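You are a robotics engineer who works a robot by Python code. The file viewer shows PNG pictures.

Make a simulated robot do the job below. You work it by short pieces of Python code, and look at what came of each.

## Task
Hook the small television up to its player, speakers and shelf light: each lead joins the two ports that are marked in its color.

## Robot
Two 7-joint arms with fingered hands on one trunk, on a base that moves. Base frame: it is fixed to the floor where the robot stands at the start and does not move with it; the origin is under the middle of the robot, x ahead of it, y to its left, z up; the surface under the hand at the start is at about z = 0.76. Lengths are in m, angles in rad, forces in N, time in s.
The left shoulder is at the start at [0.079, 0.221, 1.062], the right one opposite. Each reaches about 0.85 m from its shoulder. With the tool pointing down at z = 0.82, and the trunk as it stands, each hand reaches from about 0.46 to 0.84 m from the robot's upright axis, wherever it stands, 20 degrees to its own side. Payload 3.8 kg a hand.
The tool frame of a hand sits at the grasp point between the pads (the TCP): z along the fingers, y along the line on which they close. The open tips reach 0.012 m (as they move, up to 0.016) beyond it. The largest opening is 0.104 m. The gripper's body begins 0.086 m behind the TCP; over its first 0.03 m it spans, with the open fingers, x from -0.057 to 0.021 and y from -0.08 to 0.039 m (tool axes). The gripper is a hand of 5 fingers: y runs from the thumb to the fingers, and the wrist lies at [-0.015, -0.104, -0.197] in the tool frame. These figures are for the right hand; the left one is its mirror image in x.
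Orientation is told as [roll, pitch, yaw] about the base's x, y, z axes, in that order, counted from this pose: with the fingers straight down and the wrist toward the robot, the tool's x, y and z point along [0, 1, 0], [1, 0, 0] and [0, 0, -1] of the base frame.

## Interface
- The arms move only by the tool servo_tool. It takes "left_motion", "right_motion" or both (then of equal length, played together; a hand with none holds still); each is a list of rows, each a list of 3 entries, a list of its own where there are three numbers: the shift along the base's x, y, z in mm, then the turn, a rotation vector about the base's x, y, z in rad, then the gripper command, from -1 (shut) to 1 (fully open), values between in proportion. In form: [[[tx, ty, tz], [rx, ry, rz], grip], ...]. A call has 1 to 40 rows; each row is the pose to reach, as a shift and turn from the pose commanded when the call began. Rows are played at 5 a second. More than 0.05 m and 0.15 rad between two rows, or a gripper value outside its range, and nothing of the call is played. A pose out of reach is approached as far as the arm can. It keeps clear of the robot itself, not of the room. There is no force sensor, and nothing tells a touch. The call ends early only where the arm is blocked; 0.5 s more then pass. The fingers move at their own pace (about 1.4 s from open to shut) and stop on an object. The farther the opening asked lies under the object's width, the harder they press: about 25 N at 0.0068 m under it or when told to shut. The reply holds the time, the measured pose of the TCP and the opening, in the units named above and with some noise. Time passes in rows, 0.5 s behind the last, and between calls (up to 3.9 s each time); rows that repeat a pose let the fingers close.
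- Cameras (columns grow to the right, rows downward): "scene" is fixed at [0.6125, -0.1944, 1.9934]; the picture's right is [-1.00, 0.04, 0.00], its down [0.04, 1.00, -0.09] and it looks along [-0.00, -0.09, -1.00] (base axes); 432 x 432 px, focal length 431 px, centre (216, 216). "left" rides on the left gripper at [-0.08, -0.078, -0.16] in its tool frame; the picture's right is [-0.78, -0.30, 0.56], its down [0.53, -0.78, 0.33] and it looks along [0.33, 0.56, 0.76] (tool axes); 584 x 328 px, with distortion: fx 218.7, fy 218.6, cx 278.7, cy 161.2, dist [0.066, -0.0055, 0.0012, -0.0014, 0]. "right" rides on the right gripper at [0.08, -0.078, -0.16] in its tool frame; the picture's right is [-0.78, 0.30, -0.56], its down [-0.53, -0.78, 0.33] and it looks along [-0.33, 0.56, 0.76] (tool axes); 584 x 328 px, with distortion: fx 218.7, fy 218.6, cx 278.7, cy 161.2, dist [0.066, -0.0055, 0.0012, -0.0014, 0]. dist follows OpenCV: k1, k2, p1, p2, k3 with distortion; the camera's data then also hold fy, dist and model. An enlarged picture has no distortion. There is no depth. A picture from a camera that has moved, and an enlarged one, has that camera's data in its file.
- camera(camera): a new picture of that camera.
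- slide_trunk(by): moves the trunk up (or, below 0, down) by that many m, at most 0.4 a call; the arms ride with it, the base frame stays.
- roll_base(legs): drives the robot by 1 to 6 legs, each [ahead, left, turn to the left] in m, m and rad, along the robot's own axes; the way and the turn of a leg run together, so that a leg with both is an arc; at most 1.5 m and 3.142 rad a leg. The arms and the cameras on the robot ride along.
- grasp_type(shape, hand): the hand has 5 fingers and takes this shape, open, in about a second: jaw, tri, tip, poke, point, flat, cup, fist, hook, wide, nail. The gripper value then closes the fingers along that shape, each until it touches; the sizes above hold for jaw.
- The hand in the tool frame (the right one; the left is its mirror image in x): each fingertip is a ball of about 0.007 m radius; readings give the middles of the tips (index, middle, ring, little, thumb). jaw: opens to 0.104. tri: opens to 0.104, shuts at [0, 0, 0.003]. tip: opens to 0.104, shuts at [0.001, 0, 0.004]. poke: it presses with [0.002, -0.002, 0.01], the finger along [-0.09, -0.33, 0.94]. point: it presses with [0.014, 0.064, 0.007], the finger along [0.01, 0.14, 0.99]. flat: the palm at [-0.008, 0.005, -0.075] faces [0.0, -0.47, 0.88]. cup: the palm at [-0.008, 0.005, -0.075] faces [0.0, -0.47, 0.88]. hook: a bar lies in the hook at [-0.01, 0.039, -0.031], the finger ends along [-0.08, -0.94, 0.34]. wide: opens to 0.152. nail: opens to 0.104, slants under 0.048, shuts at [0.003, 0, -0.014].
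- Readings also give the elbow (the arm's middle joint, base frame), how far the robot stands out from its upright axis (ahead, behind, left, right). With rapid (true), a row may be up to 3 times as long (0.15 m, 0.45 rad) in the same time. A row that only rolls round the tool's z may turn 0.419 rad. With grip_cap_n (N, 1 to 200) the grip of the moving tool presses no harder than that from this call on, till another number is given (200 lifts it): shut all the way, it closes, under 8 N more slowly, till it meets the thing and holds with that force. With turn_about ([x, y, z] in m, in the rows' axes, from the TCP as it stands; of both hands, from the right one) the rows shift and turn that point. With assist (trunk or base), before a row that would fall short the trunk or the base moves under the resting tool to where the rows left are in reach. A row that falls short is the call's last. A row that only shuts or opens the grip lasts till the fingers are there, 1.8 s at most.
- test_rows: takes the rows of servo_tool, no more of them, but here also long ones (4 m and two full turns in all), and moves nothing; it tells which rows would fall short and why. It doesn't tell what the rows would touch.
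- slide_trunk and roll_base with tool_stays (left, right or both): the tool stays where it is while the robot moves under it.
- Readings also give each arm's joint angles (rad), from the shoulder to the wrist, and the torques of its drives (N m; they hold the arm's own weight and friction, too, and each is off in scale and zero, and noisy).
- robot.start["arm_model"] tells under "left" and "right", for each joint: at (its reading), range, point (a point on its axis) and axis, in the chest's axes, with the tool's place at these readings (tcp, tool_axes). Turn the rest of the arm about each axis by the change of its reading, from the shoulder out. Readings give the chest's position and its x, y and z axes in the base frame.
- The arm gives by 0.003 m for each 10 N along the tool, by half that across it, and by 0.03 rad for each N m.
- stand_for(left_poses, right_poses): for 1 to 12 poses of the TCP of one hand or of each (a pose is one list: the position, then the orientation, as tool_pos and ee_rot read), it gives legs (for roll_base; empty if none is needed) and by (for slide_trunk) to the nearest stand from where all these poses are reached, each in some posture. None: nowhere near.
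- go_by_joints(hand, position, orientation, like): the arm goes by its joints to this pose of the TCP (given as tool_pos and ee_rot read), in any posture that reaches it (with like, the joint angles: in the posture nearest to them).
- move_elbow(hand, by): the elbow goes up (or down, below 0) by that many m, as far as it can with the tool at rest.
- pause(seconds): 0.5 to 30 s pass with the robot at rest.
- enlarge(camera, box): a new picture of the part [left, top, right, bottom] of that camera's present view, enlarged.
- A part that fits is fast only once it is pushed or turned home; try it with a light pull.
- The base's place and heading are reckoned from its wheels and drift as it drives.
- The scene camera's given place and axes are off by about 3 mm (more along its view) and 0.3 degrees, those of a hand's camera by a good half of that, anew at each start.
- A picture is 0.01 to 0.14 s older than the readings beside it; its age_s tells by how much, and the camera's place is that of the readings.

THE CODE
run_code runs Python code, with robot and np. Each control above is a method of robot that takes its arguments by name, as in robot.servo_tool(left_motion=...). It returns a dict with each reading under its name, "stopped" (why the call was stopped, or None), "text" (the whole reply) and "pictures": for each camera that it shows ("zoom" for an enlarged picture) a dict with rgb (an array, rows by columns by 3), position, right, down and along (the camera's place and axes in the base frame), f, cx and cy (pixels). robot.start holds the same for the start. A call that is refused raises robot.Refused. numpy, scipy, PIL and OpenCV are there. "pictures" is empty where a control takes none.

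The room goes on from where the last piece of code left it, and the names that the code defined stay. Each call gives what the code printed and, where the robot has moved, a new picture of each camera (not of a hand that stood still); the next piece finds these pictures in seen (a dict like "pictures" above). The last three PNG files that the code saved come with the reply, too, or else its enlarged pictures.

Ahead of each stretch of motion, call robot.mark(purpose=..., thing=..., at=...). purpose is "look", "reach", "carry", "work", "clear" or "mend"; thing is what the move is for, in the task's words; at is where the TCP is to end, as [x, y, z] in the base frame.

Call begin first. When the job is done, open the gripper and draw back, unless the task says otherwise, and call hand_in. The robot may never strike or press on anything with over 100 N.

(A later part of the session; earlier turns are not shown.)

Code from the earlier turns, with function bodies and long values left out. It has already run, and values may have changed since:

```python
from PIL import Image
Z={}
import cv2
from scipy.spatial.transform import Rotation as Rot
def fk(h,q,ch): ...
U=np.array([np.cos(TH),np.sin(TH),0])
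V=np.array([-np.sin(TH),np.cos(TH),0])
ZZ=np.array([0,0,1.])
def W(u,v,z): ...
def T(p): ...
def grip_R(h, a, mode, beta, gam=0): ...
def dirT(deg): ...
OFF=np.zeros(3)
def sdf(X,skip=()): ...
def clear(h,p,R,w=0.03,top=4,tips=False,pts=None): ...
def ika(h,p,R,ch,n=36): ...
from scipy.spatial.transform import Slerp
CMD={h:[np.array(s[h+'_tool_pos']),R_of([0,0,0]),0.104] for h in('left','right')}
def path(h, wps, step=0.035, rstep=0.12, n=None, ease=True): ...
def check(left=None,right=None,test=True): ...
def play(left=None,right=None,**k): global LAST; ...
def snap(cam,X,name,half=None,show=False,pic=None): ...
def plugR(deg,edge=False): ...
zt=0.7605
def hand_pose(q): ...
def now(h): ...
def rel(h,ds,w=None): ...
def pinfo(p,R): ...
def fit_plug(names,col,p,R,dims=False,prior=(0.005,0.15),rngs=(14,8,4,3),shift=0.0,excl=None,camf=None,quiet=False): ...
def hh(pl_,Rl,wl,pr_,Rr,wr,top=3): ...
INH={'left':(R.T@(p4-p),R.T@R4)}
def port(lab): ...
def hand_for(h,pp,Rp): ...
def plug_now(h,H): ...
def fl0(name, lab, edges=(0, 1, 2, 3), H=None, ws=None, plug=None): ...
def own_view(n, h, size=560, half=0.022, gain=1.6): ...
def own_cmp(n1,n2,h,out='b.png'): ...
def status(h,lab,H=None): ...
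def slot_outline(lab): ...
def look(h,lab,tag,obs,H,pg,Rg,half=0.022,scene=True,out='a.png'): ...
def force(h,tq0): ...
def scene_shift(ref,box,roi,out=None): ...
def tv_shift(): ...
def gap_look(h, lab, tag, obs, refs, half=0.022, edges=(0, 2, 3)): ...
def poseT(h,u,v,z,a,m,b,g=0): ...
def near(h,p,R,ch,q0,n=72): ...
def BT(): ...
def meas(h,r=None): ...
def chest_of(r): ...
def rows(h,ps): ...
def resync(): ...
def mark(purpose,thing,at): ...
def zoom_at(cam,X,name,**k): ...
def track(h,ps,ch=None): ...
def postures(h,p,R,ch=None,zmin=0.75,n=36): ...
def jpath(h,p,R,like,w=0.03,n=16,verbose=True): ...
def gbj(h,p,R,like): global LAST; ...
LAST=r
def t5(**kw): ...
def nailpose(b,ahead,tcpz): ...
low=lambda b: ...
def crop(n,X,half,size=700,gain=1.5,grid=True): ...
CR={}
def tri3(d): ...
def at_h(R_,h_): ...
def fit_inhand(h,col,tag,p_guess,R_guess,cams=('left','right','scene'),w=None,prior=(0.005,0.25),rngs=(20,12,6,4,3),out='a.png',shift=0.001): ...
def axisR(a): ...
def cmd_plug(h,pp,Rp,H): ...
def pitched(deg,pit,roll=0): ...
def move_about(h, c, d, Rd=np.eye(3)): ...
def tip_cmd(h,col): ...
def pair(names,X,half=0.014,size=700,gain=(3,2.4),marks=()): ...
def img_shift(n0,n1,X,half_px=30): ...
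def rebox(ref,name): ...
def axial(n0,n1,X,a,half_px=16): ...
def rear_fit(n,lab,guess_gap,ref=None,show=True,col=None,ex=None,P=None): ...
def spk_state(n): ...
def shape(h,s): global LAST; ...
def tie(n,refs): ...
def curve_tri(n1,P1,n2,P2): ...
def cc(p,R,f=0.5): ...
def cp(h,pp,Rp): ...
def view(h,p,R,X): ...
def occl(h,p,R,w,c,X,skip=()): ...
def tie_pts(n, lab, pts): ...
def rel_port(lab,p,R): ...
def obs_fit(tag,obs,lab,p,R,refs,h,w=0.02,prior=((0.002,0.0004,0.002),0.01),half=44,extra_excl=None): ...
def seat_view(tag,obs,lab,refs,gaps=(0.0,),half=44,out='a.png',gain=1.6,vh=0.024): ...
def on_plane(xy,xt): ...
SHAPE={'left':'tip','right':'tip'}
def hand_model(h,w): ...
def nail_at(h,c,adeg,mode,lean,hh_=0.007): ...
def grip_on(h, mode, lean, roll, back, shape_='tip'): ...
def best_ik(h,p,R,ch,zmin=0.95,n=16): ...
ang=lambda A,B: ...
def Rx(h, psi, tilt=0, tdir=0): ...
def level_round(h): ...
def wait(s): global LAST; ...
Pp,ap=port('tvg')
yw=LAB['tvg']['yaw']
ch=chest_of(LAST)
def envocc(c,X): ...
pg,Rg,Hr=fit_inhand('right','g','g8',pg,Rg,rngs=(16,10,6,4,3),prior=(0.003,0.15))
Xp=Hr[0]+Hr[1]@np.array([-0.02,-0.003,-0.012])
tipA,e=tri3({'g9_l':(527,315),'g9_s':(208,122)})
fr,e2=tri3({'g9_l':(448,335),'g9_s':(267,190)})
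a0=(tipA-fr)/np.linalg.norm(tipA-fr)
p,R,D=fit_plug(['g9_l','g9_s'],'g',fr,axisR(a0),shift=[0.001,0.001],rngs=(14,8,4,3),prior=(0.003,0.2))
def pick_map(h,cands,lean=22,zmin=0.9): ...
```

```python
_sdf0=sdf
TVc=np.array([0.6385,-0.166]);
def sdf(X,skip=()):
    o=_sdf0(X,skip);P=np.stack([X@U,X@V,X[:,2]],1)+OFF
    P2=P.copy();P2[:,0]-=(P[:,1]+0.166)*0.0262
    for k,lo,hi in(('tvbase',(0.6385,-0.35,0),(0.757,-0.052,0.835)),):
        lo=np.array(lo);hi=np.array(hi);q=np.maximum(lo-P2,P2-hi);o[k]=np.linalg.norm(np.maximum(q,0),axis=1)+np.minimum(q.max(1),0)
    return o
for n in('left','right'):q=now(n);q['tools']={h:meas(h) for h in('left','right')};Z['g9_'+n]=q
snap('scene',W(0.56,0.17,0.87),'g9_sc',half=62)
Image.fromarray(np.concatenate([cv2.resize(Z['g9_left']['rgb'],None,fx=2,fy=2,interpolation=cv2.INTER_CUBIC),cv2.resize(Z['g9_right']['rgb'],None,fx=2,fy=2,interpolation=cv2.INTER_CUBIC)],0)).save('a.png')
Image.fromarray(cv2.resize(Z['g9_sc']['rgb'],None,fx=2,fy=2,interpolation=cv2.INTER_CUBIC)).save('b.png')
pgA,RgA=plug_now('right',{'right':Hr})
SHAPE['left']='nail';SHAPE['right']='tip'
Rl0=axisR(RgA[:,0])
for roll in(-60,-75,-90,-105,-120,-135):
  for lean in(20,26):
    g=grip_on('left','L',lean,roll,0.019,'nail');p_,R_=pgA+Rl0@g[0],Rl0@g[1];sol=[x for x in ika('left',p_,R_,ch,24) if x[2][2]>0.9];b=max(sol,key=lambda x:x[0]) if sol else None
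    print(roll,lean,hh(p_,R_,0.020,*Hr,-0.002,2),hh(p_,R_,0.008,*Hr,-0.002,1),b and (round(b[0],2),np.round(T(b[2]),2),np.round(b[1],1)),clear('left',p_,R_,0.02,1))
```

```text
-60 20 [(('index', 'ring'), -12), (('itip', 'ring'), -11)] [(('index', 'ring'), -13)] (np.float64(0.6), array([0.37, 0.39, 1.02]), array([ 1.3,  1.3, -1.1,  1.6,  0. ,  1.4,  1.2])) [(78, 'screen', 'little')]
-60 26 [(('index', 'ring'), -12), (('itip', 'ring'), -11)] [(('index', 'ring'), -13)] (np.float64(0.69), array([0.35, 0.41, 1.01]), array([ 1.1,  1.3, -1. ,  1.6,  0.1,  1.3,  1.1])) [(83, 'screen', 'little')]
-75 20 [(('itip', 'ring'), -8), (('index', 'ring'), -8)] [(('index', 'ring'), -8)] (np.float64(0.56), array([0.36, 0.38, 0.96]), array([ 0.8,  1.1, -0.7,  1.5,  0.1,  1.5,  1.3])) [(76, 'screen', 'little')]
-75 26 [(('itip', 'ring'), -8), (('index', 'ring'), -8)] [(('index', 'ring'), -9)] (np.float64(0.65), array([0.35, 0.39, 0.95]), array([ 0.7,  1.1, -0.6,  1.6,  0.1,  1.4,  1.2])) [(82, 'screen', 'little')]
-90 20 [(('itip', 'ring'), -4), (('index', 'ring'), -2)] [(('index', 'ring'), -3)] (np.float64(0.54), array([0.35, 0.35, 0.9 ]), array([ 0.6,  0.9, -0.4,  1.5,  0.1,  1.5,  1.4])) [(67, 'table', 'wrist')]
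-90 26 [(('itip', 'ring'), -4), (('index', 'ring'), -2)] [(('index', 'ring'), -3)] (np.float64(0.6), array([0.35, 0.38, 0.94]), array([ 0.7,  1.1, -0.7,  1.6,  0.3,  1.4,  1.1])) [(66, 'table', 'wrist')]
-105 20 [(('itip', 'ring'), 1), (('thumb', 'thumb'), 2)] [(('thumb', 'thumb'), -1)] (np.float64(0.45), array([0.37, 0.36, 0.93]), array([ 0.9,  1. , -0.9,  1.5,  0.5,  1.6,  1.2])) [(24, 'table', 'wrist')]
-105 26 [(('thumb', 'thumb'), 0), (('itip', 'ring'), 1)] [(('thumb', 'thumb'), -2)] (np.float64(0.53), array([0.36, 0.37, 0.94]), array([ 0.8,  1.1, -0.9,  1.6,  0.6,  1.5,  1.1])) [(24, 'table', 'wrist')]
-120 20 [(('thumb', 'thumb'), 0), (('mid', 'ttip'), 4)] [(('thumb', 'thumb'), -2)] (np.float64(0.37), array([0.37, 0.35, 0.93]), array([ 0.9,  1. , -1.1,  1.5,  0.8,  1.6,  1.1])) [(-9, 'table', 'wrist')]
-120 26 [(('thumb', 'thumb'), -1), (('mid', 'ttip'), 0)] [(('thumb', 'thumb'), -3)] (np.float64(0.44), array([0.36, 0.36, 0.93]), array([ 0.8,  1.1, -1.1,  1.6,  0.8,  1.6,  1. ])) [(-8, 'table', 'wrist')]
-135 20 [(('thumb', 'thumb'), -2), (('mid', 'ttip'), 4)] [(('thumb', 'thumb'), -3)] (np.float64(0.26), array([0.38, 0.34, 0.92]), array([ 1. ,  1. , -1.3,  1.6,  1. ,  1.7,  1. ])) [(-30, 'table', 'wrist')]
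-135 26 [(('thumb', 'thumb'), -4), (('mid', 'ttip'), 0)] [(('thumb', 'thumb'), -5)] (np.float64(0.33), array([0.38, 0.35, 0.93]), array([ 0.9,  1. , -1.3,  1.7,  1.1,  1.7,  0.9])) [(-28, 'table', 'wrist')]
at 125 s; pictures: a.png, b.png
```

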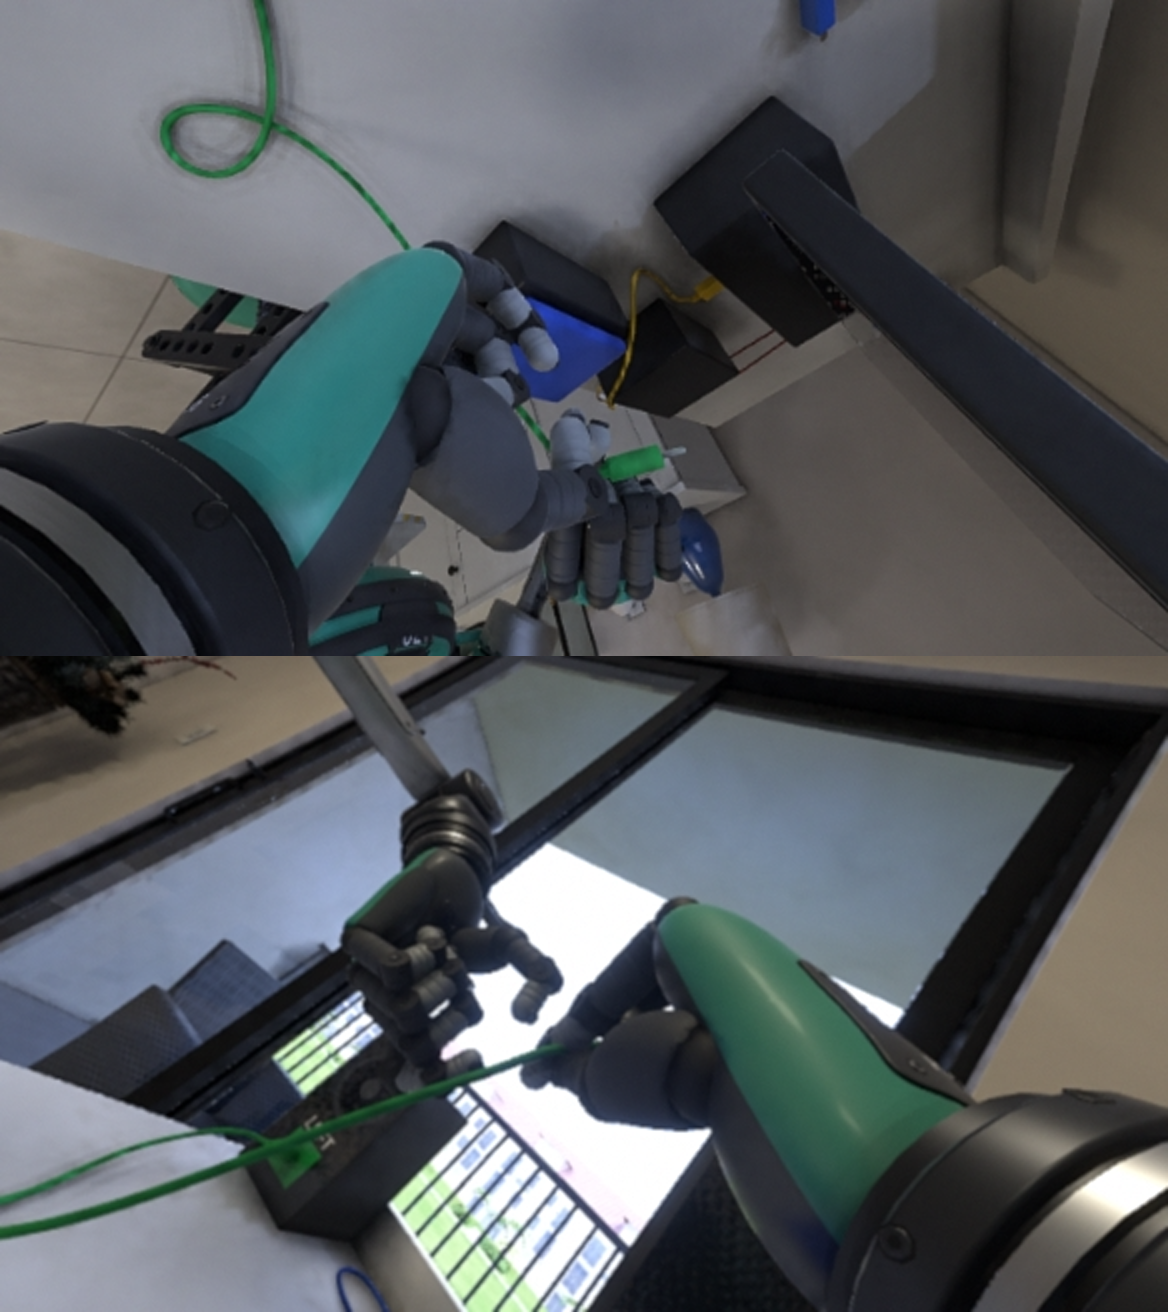

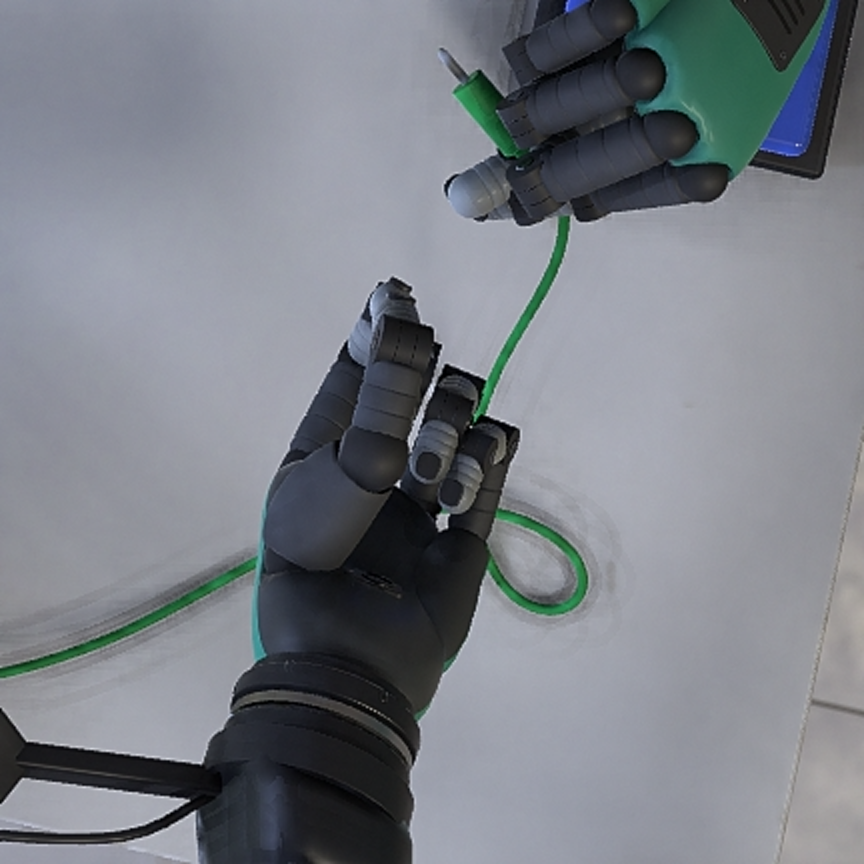

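```python
SHAPE['right']='tip';res=[];A0,_=hand_model('right',0.0)
for u,v in[(0.60,0.10),(0.62,0.08),(0.60,0.13),(0.62,0.11),(0.60,0.07),(0.58,0.12)]:
  for a in(-45,-30,-15,0,15):
    for lean in(0,15,30):
      for roll in(-10,5,20):
        R_=grip_R('right',dirT(a),'L',lean,roll);zl=((A0[:,:3]@R_.T)[:,2]-A0[:,3]).min();p_=W(u,v,zt+0.005-zl)
        sol=[x for x in ika('right',p_,R_,ch,16) if x[2][2]>0.95 and x[0]>0.1]
        if not sol:continue
        b=max(sol,key=lambda x:x[0]);cl=[x for x in clear('right',p_,R_,0.03,3,pts=fk('right',b[1],ch)[2]) if x[1]!='table'][0]
        pp=p_+R_@INH['right'][0];ax=T(R_@INH['right'][1][:,0])
        res.append((round(b[0],2),cl,(u,v,a,lean,roll),np.round(T(pp),3),round(np.degrees(np.arctan2(ax[1],ax[0]))),round(np.degrees(np.arcsin(ax[2]))),np.round(T(b[2]),2)))
print(len(res))
for r in sorted([r for r in res if r[1][0]>12],key=lambda r:-(min(r[0],0.3)+r[3][1]*3+min(r[1][0],25)/200))[:20]:print(*r)
```

```text
168
0.18 (17, 'light', 'thumb') (0.58, 0.12, 15, 30, -10) [0.606 0.132 0.814] 8 21 [ 0.34 -0.25  0.98]
0.22 (19, 'lens', 'wrist') (0.6, 0.13, -15, 0, 20) [0.639 0.112 0.795] -21 -13 [ 0.34 -0.26  0.98]
0.21 (16, 'lens', 'wrist') (0.6, 0.13, -15, 30, 5) [0.626 0.118 0.813] -27 18 [ 0.33 -0.25  0.97]
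0.16 (21, 'light', 'thumb') (0.58, 0.12, 0, 30, -10) [0.608 0.125 0.814] -7 21 [ 0.34 -0.24  0.99]
0.24 (14, 'lens', 'wrist') (0.58, 0.12, -15, 15, 5) [0.614 0.107 0.805] -25 4 [ 0.34 -0.26  0.98]
0.12 (27, 'lens', 'wrist') (0.6, 0.13, 0, 15, 5) [0.637 0.126 0.805] -10 4 [ 0.34 -0.23  1.01]
0.16 (22, 'lens', 'wrist') (0.6, 0.13, -15, 15, 5) [0.634 0.117 0.805] -25 4 [ 0.33 -0.24  0.97]
0.31 (14, 'lens', 'wrist') (0.62, 0.11, -30, 0, 20) [0.653 0.083 0.795] -36 -13 [ 0.34 -0.29  0.99]
0.21 (31, 'lens', 'cam') (0.62, 0.11, -15, 0, 20) [0.659 0.092 0.795] -21 -13 [ 0.34 -0.26  0.98]
0.22 (19, 'lens', 'wrist') (0.58, 0.12, -30, 15, 5) [0.61  0.098 0.805] -40 4 [ 0.34 -0.26  0.98]
0.31 (23, 'screen', 'palm') (0.62, 0.08, -15, 0, 20) [0.659 0.062 0.795] -21 -13 [ 0.34 -0.28  0.98]
0.18 (23, 'lens', 'wrist') (0.58, 0.12, -30, 30, 5) [0.602 0.102 0.813] -42 18 [ 0.34 -0.25  0.99]
0.15 (25, 'lens', 'wrist') (0.6, 0.13, -30, 15, 5) [0.63  0.108 0.805] -40 4 [ 0.34 -0.24  0.98]
0.13 (31, 'lens', 'wrist') (0.6, 0.13, -30, 30, 5) [0.622 0.112 0.813] -42 18 [ 0.34 -0.23  0.98]
0.17 (27, 'lens', 'wrist') (0.62, 0.11, -15, 15, 5) [0.654 0.097 0.805] -25 4 [ 0.34 -0.25  1.01]
0.21 (16, 'lens', 'wrist') (0.58, 0.12, -30, 0, 5) [0.615 0.096 0.795] -39 -11 [ 0.33 -0.26  0.97]
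0.22 (26, 'light', 'thumb') (0.62, 0.08, 0, 15, 5) [0.657 0.076 0.805] -10 4 [ 0.34 -0.26  1.  ]
0.11 (18, 'lens', 'cam') (0.62, 0.11, 15, 30, -10) [0.646 0.122 0.814] 8 21 [ 0.34 -0.23  1.02]
0.12 (28, 'lens', 'wrist') (0.6, 0.13, -30, 0, 5) [0.635 0.106 0.795] -39 -11 [ 0.34 -0.23  1.01]
0.12 (30, 'light', 'thumb') (0.62, 0.11, 0, 15, 5) [0.657 0.106 0.805] -10 4 [ 0.34 -0.23  1.  ]
at 125 s; pictures: none, as the robot has not moved
```

```python
SHAPE['left']='nail'
pB=W(0.8014,0.3045,0.7992);RpB=plugR(-0.9)
gB=grip_on('left','I',15,0,0.019,'nail');RlB=RpB@gB[1];plB=pB-RpB[:,0]*0.019-RlB@np.array([-0.0022,-0.0012,-0.0135])
print(clear('left',plB+RpB[:,0]*0.003,RlB,0.01,2),best_ik('left',plB,RlB,ch,0.95,24)[0])
sl=lambda A,B,f:Slerp([0,1],Rot.from_matrix([A,B]))(f).as_matrix()
wl=[(W(0.63,0.20,0.955),sl(CMD['left'][1],RlB,0.4),0.024),(W(0.72,0.29,0.89),sl(CMD['left'][1],RlB,0.9),0.024),(plB+ZZ*0.05-U*0.018,RlB,0.024)]
Rdn=grip_R('right',dirT(-15),'L',0,18);zl=((A0[:,:3]@Rdn.T)[:,2]-A0[:,3]).min();pdn=W(0.62,0.10,zt+0.004-zl);print(T(pdn))
wr=[(W(0.595,0.09,0.925),sl(CMD['right'][1],Rdn,0.85),0.0)]
psl=path('left',wl);psr=path('right',wr,n=len(psl)-3);psr=[CMD['right']]*3+psr
check(psl,psr);track('left',psl);o=track('right',psr);print(o[-1])
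```

```text
[(7, 'Lspk', 'itip'), (32, 'table', 'thumb')] 0.5310123342029578
[0.62   0.1    0.7778]
left 17 rows; min clear ((28, 'Lspk', 'itip'), 16)
right 17 rows; min clear ((35, 'lens', 'wrist'), 0)
hands apart 42
every row is in reach
left fingertips at the last pose, as now bent (base frame): [[0.821, 0.13, 0.849], [0.796, 0.112, 0.88], [0.778, 0.114, 0.883], [0.766, 0.116, 0.886], [0.812, 0.091, 0.851]]
right fingertips at the last pose, as now bent (base frame): [[0.593, -0.061, 0.923], [0.591, -0.081, 0.977], [0.6, -0.096, 0.984], [0.609, -0.104, 0.989], [0.607, -0.058, 0.928]]
left track: unreachable [] min margin 0.19 max jump 0.24 min clear (28, 'Lspk', 'itip') end elbow [0.41 0.36 1.03] q [ 1.59  1.12 -1.37  1.41  0.8  -1.7   2.19]
right track: unreachable [] min margin 0.25 max jump 0.17 min clear (35, 'lens', 'wrist') end elbow [ 0.31 -0.27  0.92] q [ 1.23 -0.15 -0.85  1.36  1.19 -1.09 -0.55]
(np.float64(0.25), np.float64(0.05), (58, 'screen', 'palm'), array([ 0.31, -0.27,  0.92]))
at 125 s; pictures: scene
```

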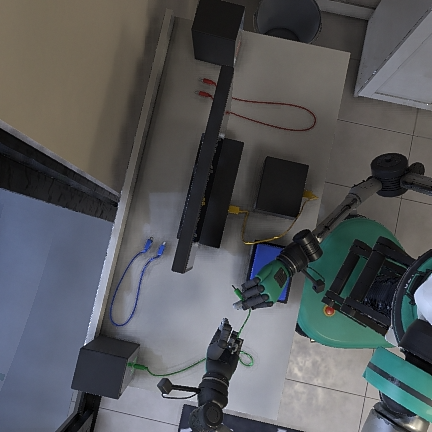

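```python
mark('mend','green plug (lay it down)',pdn)
play(left=psl,right=psr)
Hr=hand_pose(now('right'));pg,Rg=plug_now('right',{'right':Hr})
snap('scene',pg,'h0_s');snap('right',pg,'h0_r',half=70)
Image.fromarray(np.concatenate([crop(n,pg,0.06,size=600,gain=1.4)[0] for n in('h0_s','h0_r')],1)).save('a.png')
postures('right',pdn,Rdn,n=24)
```

```text
left T [0.7682 0.3058 0.8353] err mm [ 2.4 -0.2 -0.3] rot [-0.135 -0.348  0.567] w 0.024 q [ 1.25  1.03 -0.88  1.39  0.57 -1.8   2.06] elb [0.4  0.35 0.99]
right T [0.5948 0.0886 0.9267] err mm [-0.2 -1.4  1.7] rot [-0.24  -0.528  0.357] w 0.0 q [ 1.76  0.07 -1.51  1.36  1.92 -0.58 -0.54] elb [ 0.34 -0.33  1.05]
0.2 [ 1.34 -0.21 -1.22  0.88  1.62 -0.86 -0.88] [ 0.32 -0.25  0.95]
0.2 [ 1.34 -0.21 -1.22  0.88 -1.53  0.86  2.26] [ 0.32 -0.25  0.95]
0.14 [ 1.23 -0.26 -1.01  0.88  1.38 -0.96 -0.89] [ 0.31 -0.23  0.93]
0.14 [ 1.23 -0.26 -1.01  0.88 -1.76  0.96  2.25] [ 0.31 -0.23  0.93]
0.07 [ 1.13 -0.33 -0.81  0.88  1.16 -1.06 -0.93] [ 0.3  -0.21  0.91]
0.07 [ 1.13 -0.33 -0.81  0.88 -1.98  1.06  2.21] [ 0.3  -0.21  0.91]
0.1 [ 1.9  -0.31 -2.27  0.88  0.18  0.53  1.65] [ 0.35 -0.23  1.07]
0.16 [ 1.8  -0.24 -2.07  0.88 -0.24  0.54  1.86] [ 0.35 -0.25  1.05]
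0.21 [ 1.69 -0.19 -1.86  0.88  2.51 -0.58 -1.1 ] [ 0.35 -0.26  1.02]
0.21 [ 1.69 -0.19 -1.86  0.88 -0.63  0.58  2.04] [ 0.35 -0.26  1.02]
0.23 [ 1.57 -0.17 -1.65  0.88  2.17 -0.66 -0.98] [ 0.34 -0.26  1.  ]
0.23 [ 1.57 -0.17 -1.65  0.88 -0.97  0.66  2.16] [ 0.34 -0.26  1.  ]
0.22 [ 1.45 -0.18 -1.43  0.88  1.87 -0.75 -0.91] [ 0.33 -0.26  0.97]
0.22 [ 1.45 -0.18 -1.43  0.88 -1.27  0.75  2.24] [ 0.33 -0.26  0.97]
at 129 s; pictures: scene, right, left, a.png
```

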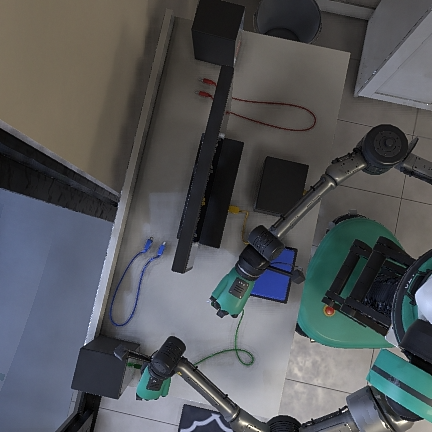

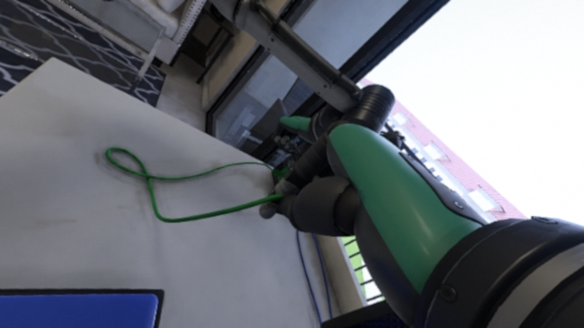

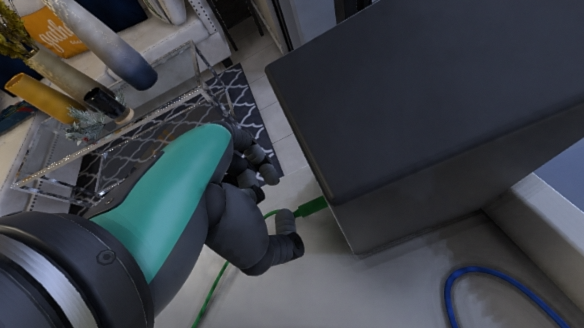

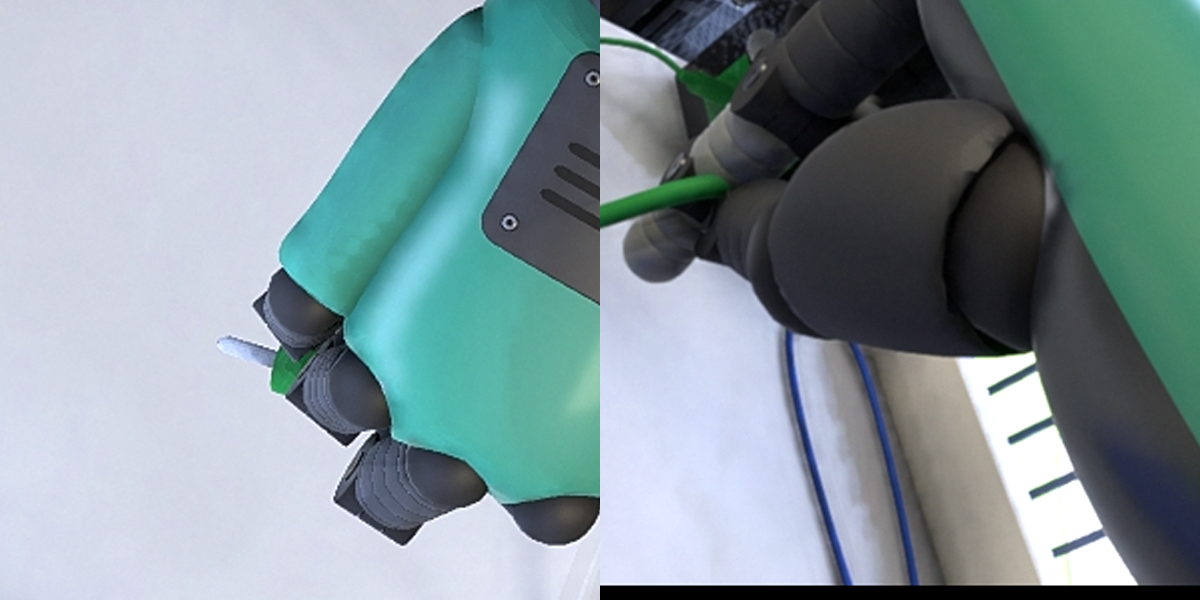

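```python
psr=path('right',[(W(0.618,0.102,0.83),Rdn,0.0),(pdn,Rdn,0.0)],step=0.028);check(right=psr,test=True)
play(right=psr)
q=np.array(LAST['right_joint angles']);print(clear('right',*CMD['right'][:2],0.03,3,pts=fk('right',q,chest_of(LAST))[2]))
play(right=[(pdn,Rdn,w) for w in(0.008,0.018,0.034)])
snap('scene',pdn,'h1_s');snap('right',pdn,'h1_r',half=70)
Image.fromarray(np.concatenate([crop(n,pdn,0.07,size=650,gain=1.4)[0] for n in('h1_s','h1_r')],1)).save('a.png')
```

```text
right 7 rows; min clear ((15, 'table', 'thumb'), 6)
every row is in reach
right fingertips at the last pose, as now bent (base frame): [[0.618, -0.06, 0.777], [0.625, -0.074, 0.833], [0.636, -0.087, 0.84], [0.645, -0.096, 0.843], [0.634, -0.052, 0.781]]
right T [0.6197 0.0985 0.7767] err mm [-0.3 -1.5 -1.1] rot [-0.163 -0.51   0.41 ] w 0.0 q [ 1.51 -0.17 -1.53  0.88  2.01 -0.71 -0.94] elb [ 0.34 -0.26  0.98]
[(13, 'table', 'thumb'), (29, 'screen', 'palm'), (32, 'light', 'thumb')]
right T [0.6204 0.0994 0.7797] err mm [ 0.4 -0.6  1.9] rot [-0.164 -0.512  0.41 ] w 0.0358 q [ 1.52 -0.18 -1.52  0.88  2.01 -0.71 -0.93] elb [ 0.34 -0.26  0.98]
at 134 s; pictures: scene, right, a.png
```

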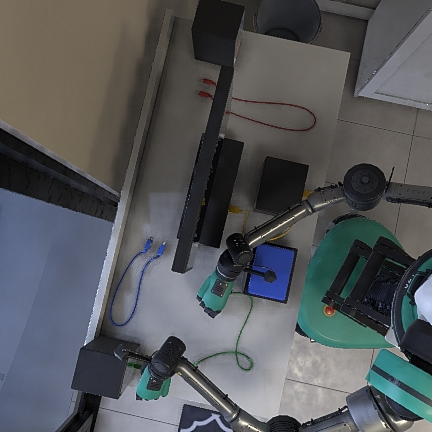

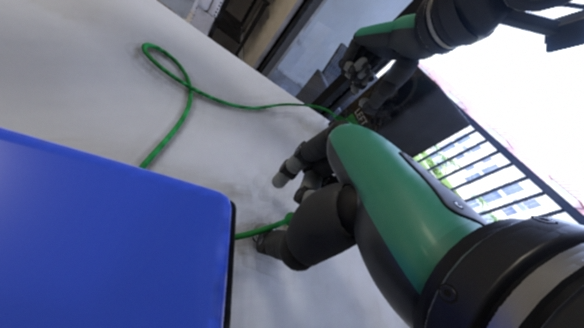

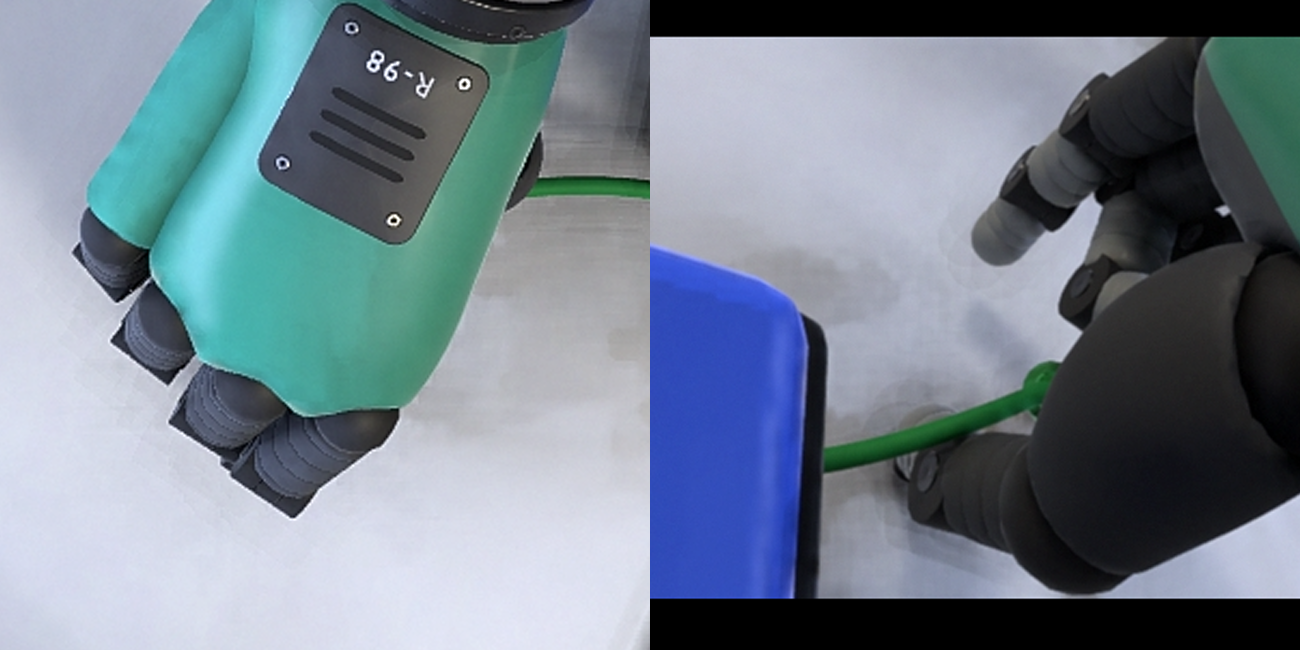

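```python
Rd2=grip_R('right',dirT(-15),'L',2,12)
ps=[(pdn+ZZ*0.003,Rdn,0.05),(pdn+ZZ*0.005-V*0.003,sl(Rdn,Rd2,0.5),0.07),(pdn+ZZ*0.008-V*0.008,Rd2,0.08),(pdn+ZZ*0.02-V*0.014-U*0.002,Rd2,0.08),(pdn+ZZ*0.045-V*0.018-U*0.004,Rd2,0.08)]
check(right=ps);mark('clear','green plug on the table',ps[-1][0])
play(right=ps)
snap('scene',pdn,'h2_s');snap('right',pdn,'h2_r',half=70)
Image.fromarray(np.concatenate([crop(n,pdn,0.07,size=650,gain=1.4)[0] for n in('h2_s','h2_r')],1)).save('a.png')
```

```text
right 5 rows; min clear ((14, 'table', 'thumb'), 0)
every row is in reach
right fingertips at the last pose, as now bent (base frame): [[0.63, -0.049, 0.825], [0.618, -0.086, 0.869], [0.629, -0.098, 0.878], [0.637, -0.105, 0.884], [0.606, -0.092, 0.816]]
right T [0.614  0.0819 0.8225] err mm [-2.  -0.1 -0.3] rot [-0.16  -0.466  0.469] w 0.0791 q [ 1.66 -0.11 -1.57  1.03  1.92 -0.76 -0.71] elb [ 0.35 -0.28  1.02]
at 135 s; pictures: scene, right, a.png
```

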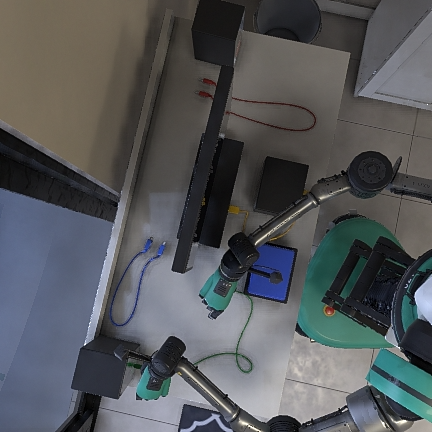

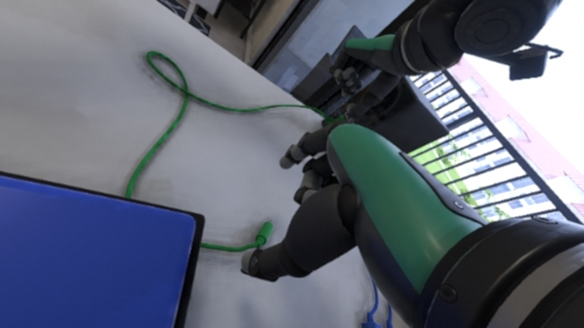

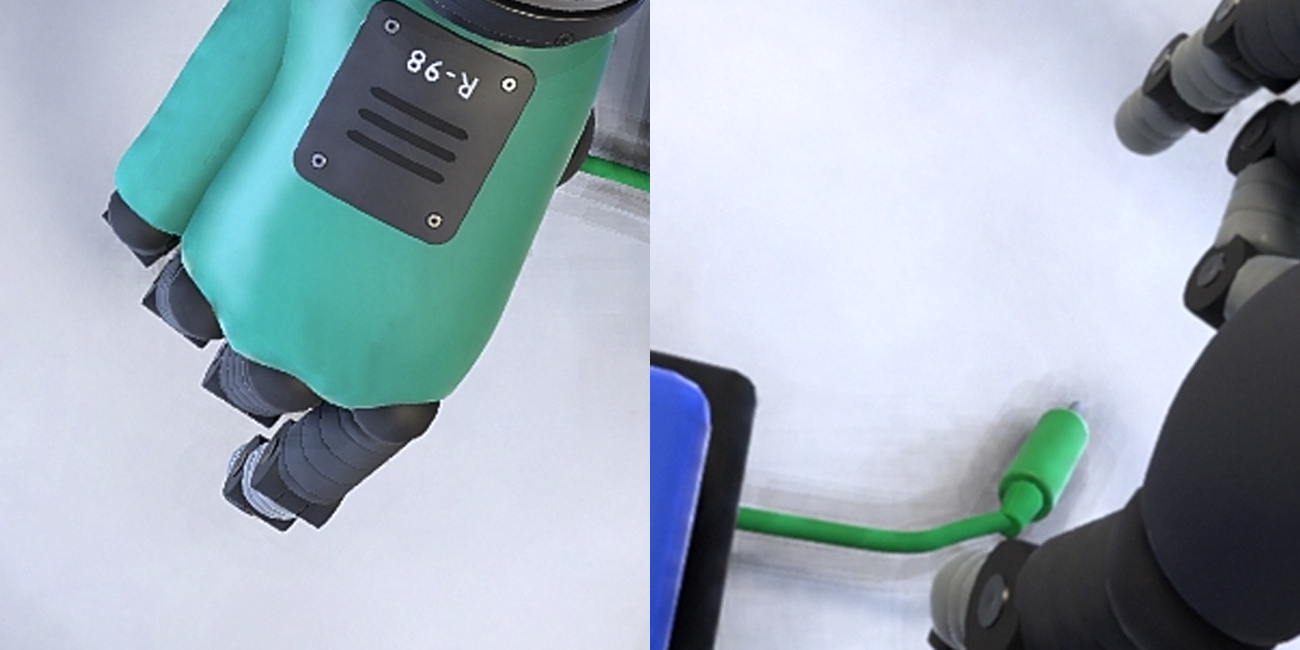

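```python
snap('left',pB-U*0.014,'h2_lB',half=36)
H={'left':hand_pose(Z['h2_lB'])}
p,R,D=fit_plug(['h2_lB'],'g',pB,RpB,shift=0.003,rngs=(14,8,4,3),prior=(0.0002,0.005));print('cal-cmd',np.round(1000*T(H['left'][0]-CMD['left'][0]),1))
pro,Rro=poseT('right',0.55,-0.285,0.885,4,'L',27)
wr=[(W(0.595,0.045,0.905),sl(Rd2,Rro,0.25),0.05),(W(0.58,-0.11,0.925),sl(Rd2,Rro,0.7),0.032),(pro,Rro,0.032)]
psr=path('right',wr,step=0.04)
pl=path('left',[(plB+ZZ*0.022-U*0.003,RlB,0.024),(plB,RlB,0.024)],step=0.012);psl=[CMD['left']]*(len(psr)-len(pl))+pl
check(psl,psr);track('right',psr)
mark('reach','green plug at left speaker (press it home)',plB)
play(left=psl,right=psr)
snap('right',pB-U*0.014,'h3_r');snap('left',pB-U*0.014,'h3_l',half=45);snap('scene',W(0.86,0.26,0.85),'h3_s',half=36)
ph,Rh=hand_pose(Z['h3_l']);tips=[ph+Rh@np.array(LAST['left_fingertips'][f]) for f in(0,4)]
print([np.round(1000*RpB.T@(t-pB),1) for t in tips])
Image.fromarray(np.concatenate([crop(n,pB-U*0.014,0.04,size=650,gain=1.6)[0] for n in('h3_l','h3_r')],1)).save('a.png')
Image.fromarray(cv2.resize(np.clip(Z['h3_s']['rgb']*1.5,0,255).astype(np.uint8),None,fx=2,fy=2,interpolation=cv2.INTER_CUBIC)).save('b.png')
```

```text
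fit {'h2_lB': (73, 0.38)} shifts [-1.58  0.71] sd mm [0.2 0.2 0.2] deg [0.3 0.3 0.2]
cal-cmd [ 1.2  0.9 -0.2]
left 13 rows; min clear ((10, 'Lspk', 'itip'), 11)
right 13 rows; min clear ((39, 'screen', 'palm'), 0)
hands apart 100
every row is in reach
left fingertips at the last pose, as now bent (base frame): [[0.839, 0.126, 0.799], [0.814, 0.107, 0.83], [0.796, 0.109, 0.833], [0.784, 0.111, 0.836], [0.829, 0.087, 0.801]]
right fingertips at the last pose, as now bent (base frame): [[0.473, -0.364, 0.886], [0.449, -0.412, 0.935], [0.459, -0.416, 0.951], [0.466, -0.419, 0.961], [0.456, -0.458, 0.887]]
right track: unreachable [] min margin 0.33 max jump 0.12 min clear (39, 'screen', 'palm') end elbow [ 0.18 -0.52  1.04] q [ 1.65  0.92 -1.34  1.73  1.97 -1.06 -1.42]
left T [0.7857 0.3062 0.7854] err mm [ 1.9  0.2 -0.2] rot [-0.141 -0.351  0.568] w 0.024 q [ 1.23  0.97 -0.93  1.26  0.54 -1.69  2.09] elb [0.42 0.34 0.98]
right T [ 0.5479 -0.2855  0.8903] err mm [-0.3 -0.4  1.7] rot [-0.22  -0.342  0.544] w 0.0316 q [ 1.73  0.93 -1.43  1.73  2.02 -1.03 -1.44] elb [ 0.18 -0.52  1.05]
[array([-16. ,  21.6,   1.2]), array([-16.3, -17.5,   3.4])]
at 139 s; pictures: scene, right, left, a.png, b.png
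```

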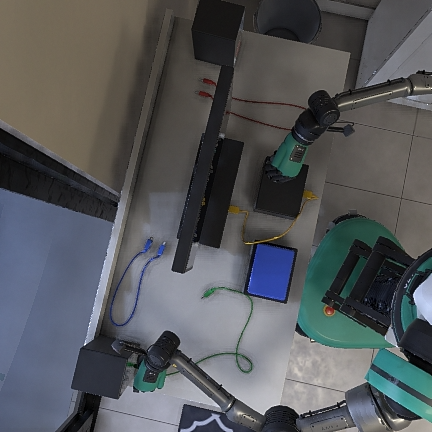

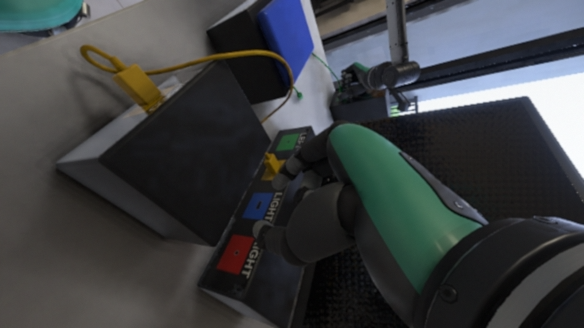

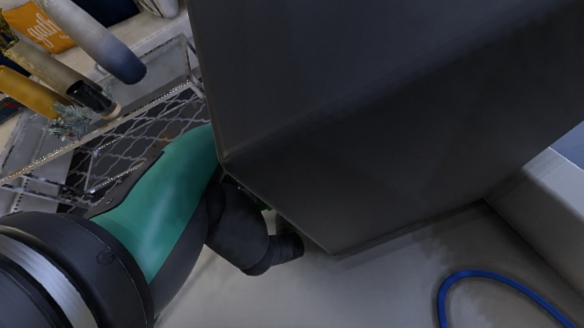

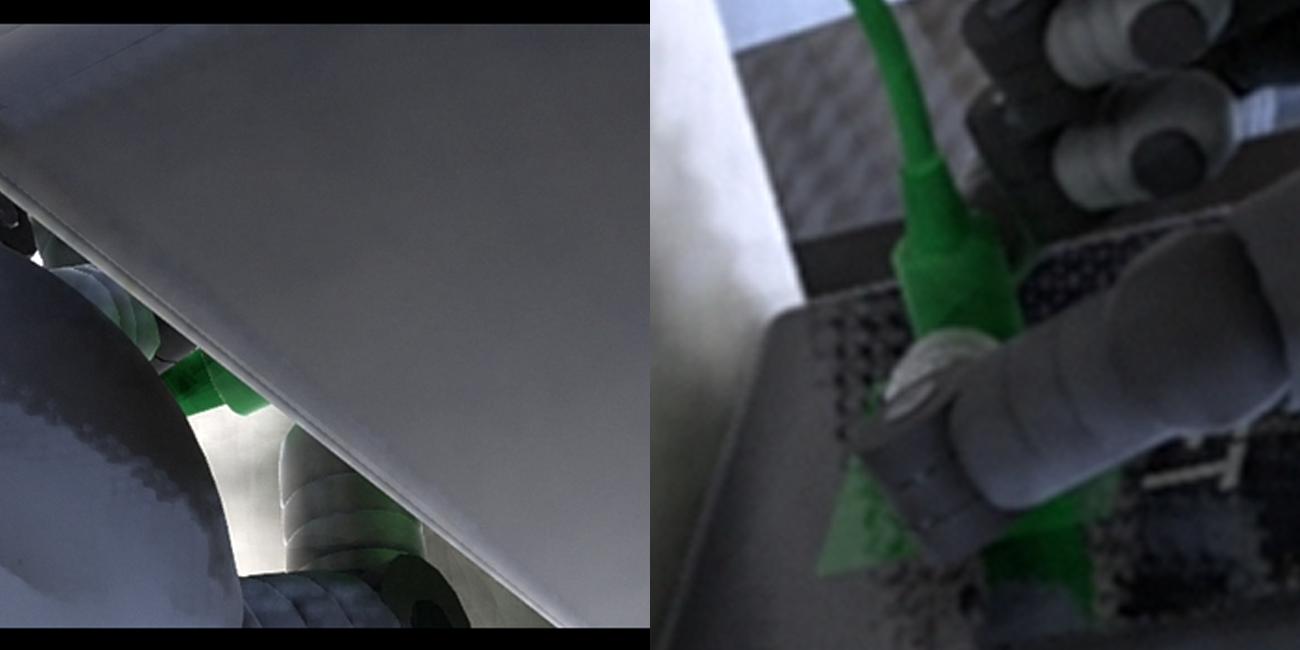

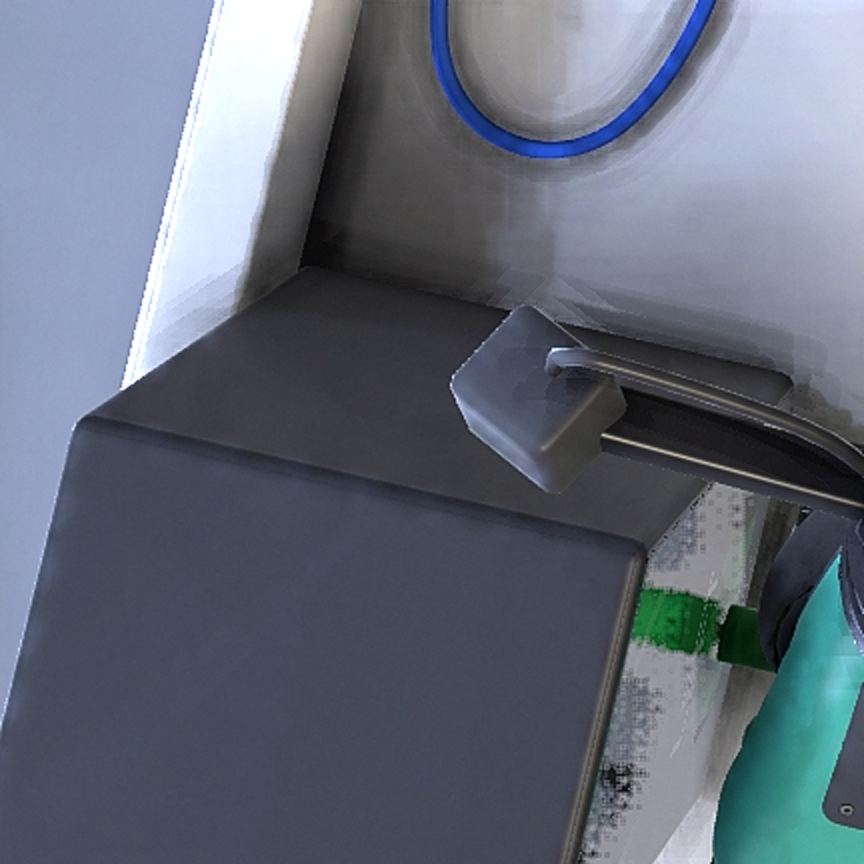

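```python
aB=RpB[:,0];lB=RpB[:,1]
def gap_pic(name,X,half=10):
    snap('scene',X,name,half=half);return crop(name,X,0.018,size=520,gain=1.7)[0]
im0=gap_pic('h3_g',pB)
p,R,w=CMD['left'];p=p-ZZ*0.001-lB*0.0005
mark('work','green plug at left speaker (press it home)',p+aB*0.002)
play(left=[(p,R,0.024),(p,R,0.0)],grip_cap_n=200);tq0=np.array(LAST['left_joint torques']);print(LAST['left_fingertips'])
im1=gap_pic('h4_g',pB)
play(left=rel('left',[aB*4,aB*8,aB*11-lB*0.5,aB*11-lB*0.5]))
print(force('left',tq0),LAST['left_fingertips']);im2=gap_pic('h5_g',pB)
Image.fromarray(np.concatenate([im0,im1,im2],1)).save('a.png')
```

```text
left T [0.7843 0.3049 0.7852] err mm [ 0.5 -0.6  0.6] rot [-0.141 -0.347  0.568] w 0.0073 q [ 1.23  0.97 -0.93  1.26  0.54 -1.69  2.09] elb [0.42 0.34 0.97]
[[-0.0038, 0.0086, -0.014], [0.0093, -0.0042, -0.0499], [0.0241, -0.0081, -0.0574], [0.036, -0.0082, -0.0636], [-0.0032, -0.0121, -0.0161]]
left T [0.7899 0.3063 0.7851] err mm [-4.9  1.5  0.5] rot [-0.137 -0.35   0.569] w 0.0064 q [ 1.24  0.94 -0.94  1.22  0.53 -1.68  2.07] elb [0.42 0.33 0.97]
(array([16.2, -0.4,  1.5]), array([ 5.27, -1.05,  1.99,  1.18, -1.41,  3.38,  0.36])) [[-0.0038, 0.0086, -0.014], [0.0081, -0.0032, -0.0566], [0.0251, -0.0061, -0.0639], [0.0361, -0.0075, -0.0702], [-0.0011, -0.0106, -0.0162]]
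at 141 s; pictures: scene, left, a.png
```

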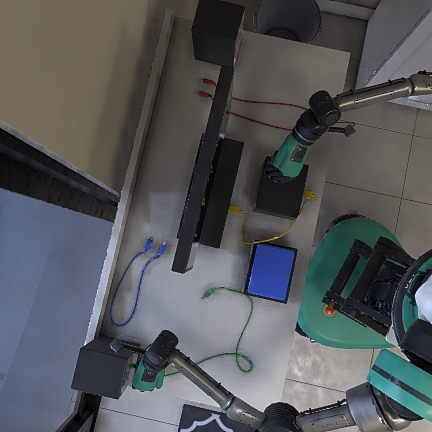

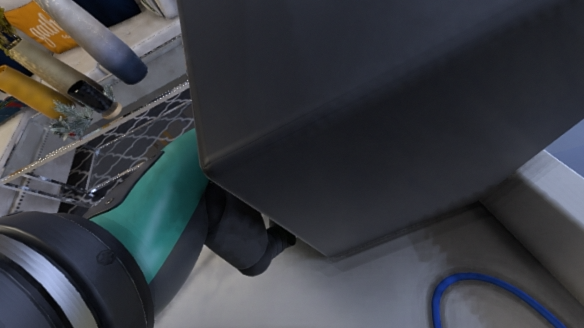

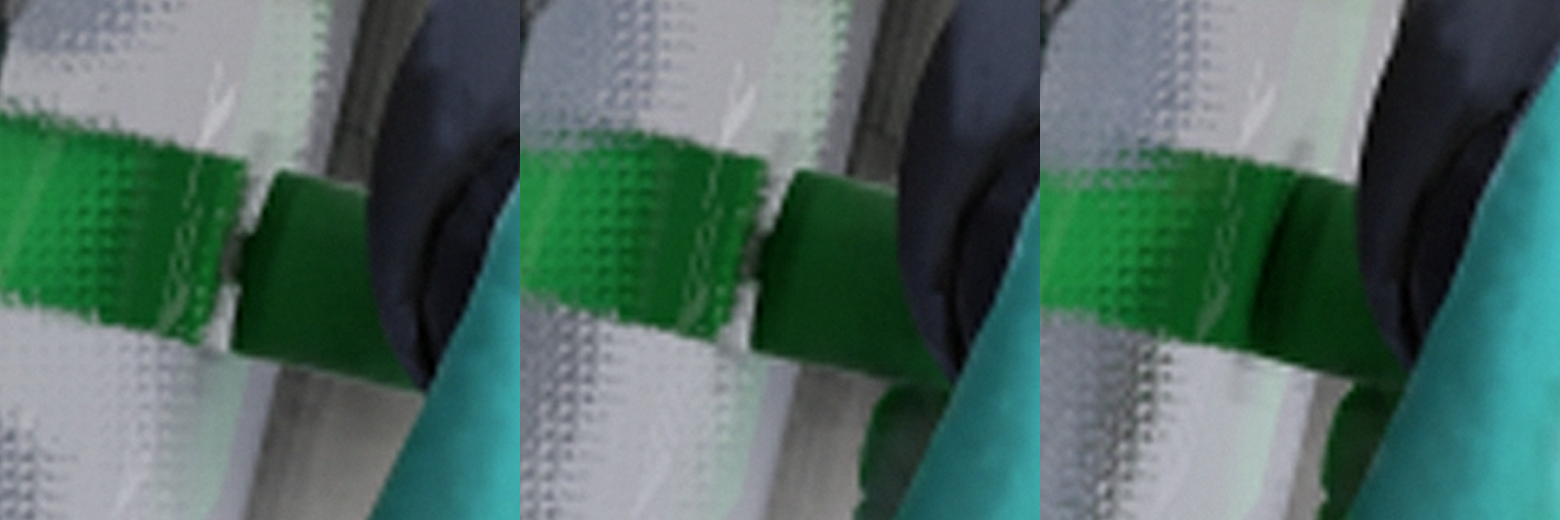

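```python
mark('work','light pull on green plug',CMD['left'][0]-aB*0.013)
play(left=rel('left',[-aB*6+lB*0.3,-aB*12.5+lB*0.5]))
print(force('left',tq0));im3=gap_pic('h6_g',pB)
gA=W(0.64,0.08,0.766);snap('scene',gA,'h6_s');snap('right',gA,'h6_r')
Image.fromarray(np.concatenate([im3]+[crop(n,gA,0.05,size=520,gain=1.3)[0] for n in('h6_s','h6_r')],1)).save('a.png')
```

```text
left T [0.7858 0.3044 0.7845] err mm [ 3.5 -1.1 -0.1] rot [-0.139 -0.352  0.567] w 0.006 q [ 1.22  0.97 -0.92  1.27  0.54 -1.69  2.09] elb [0.42 0.34 0.97]
(array([-5.7, -1.3, -0.5]), array([-1.49, -0.83, -0.73, -0.23,  0.77, -1.28, -0.24]))
at 142 s; pictures: scene, left, a.png
```

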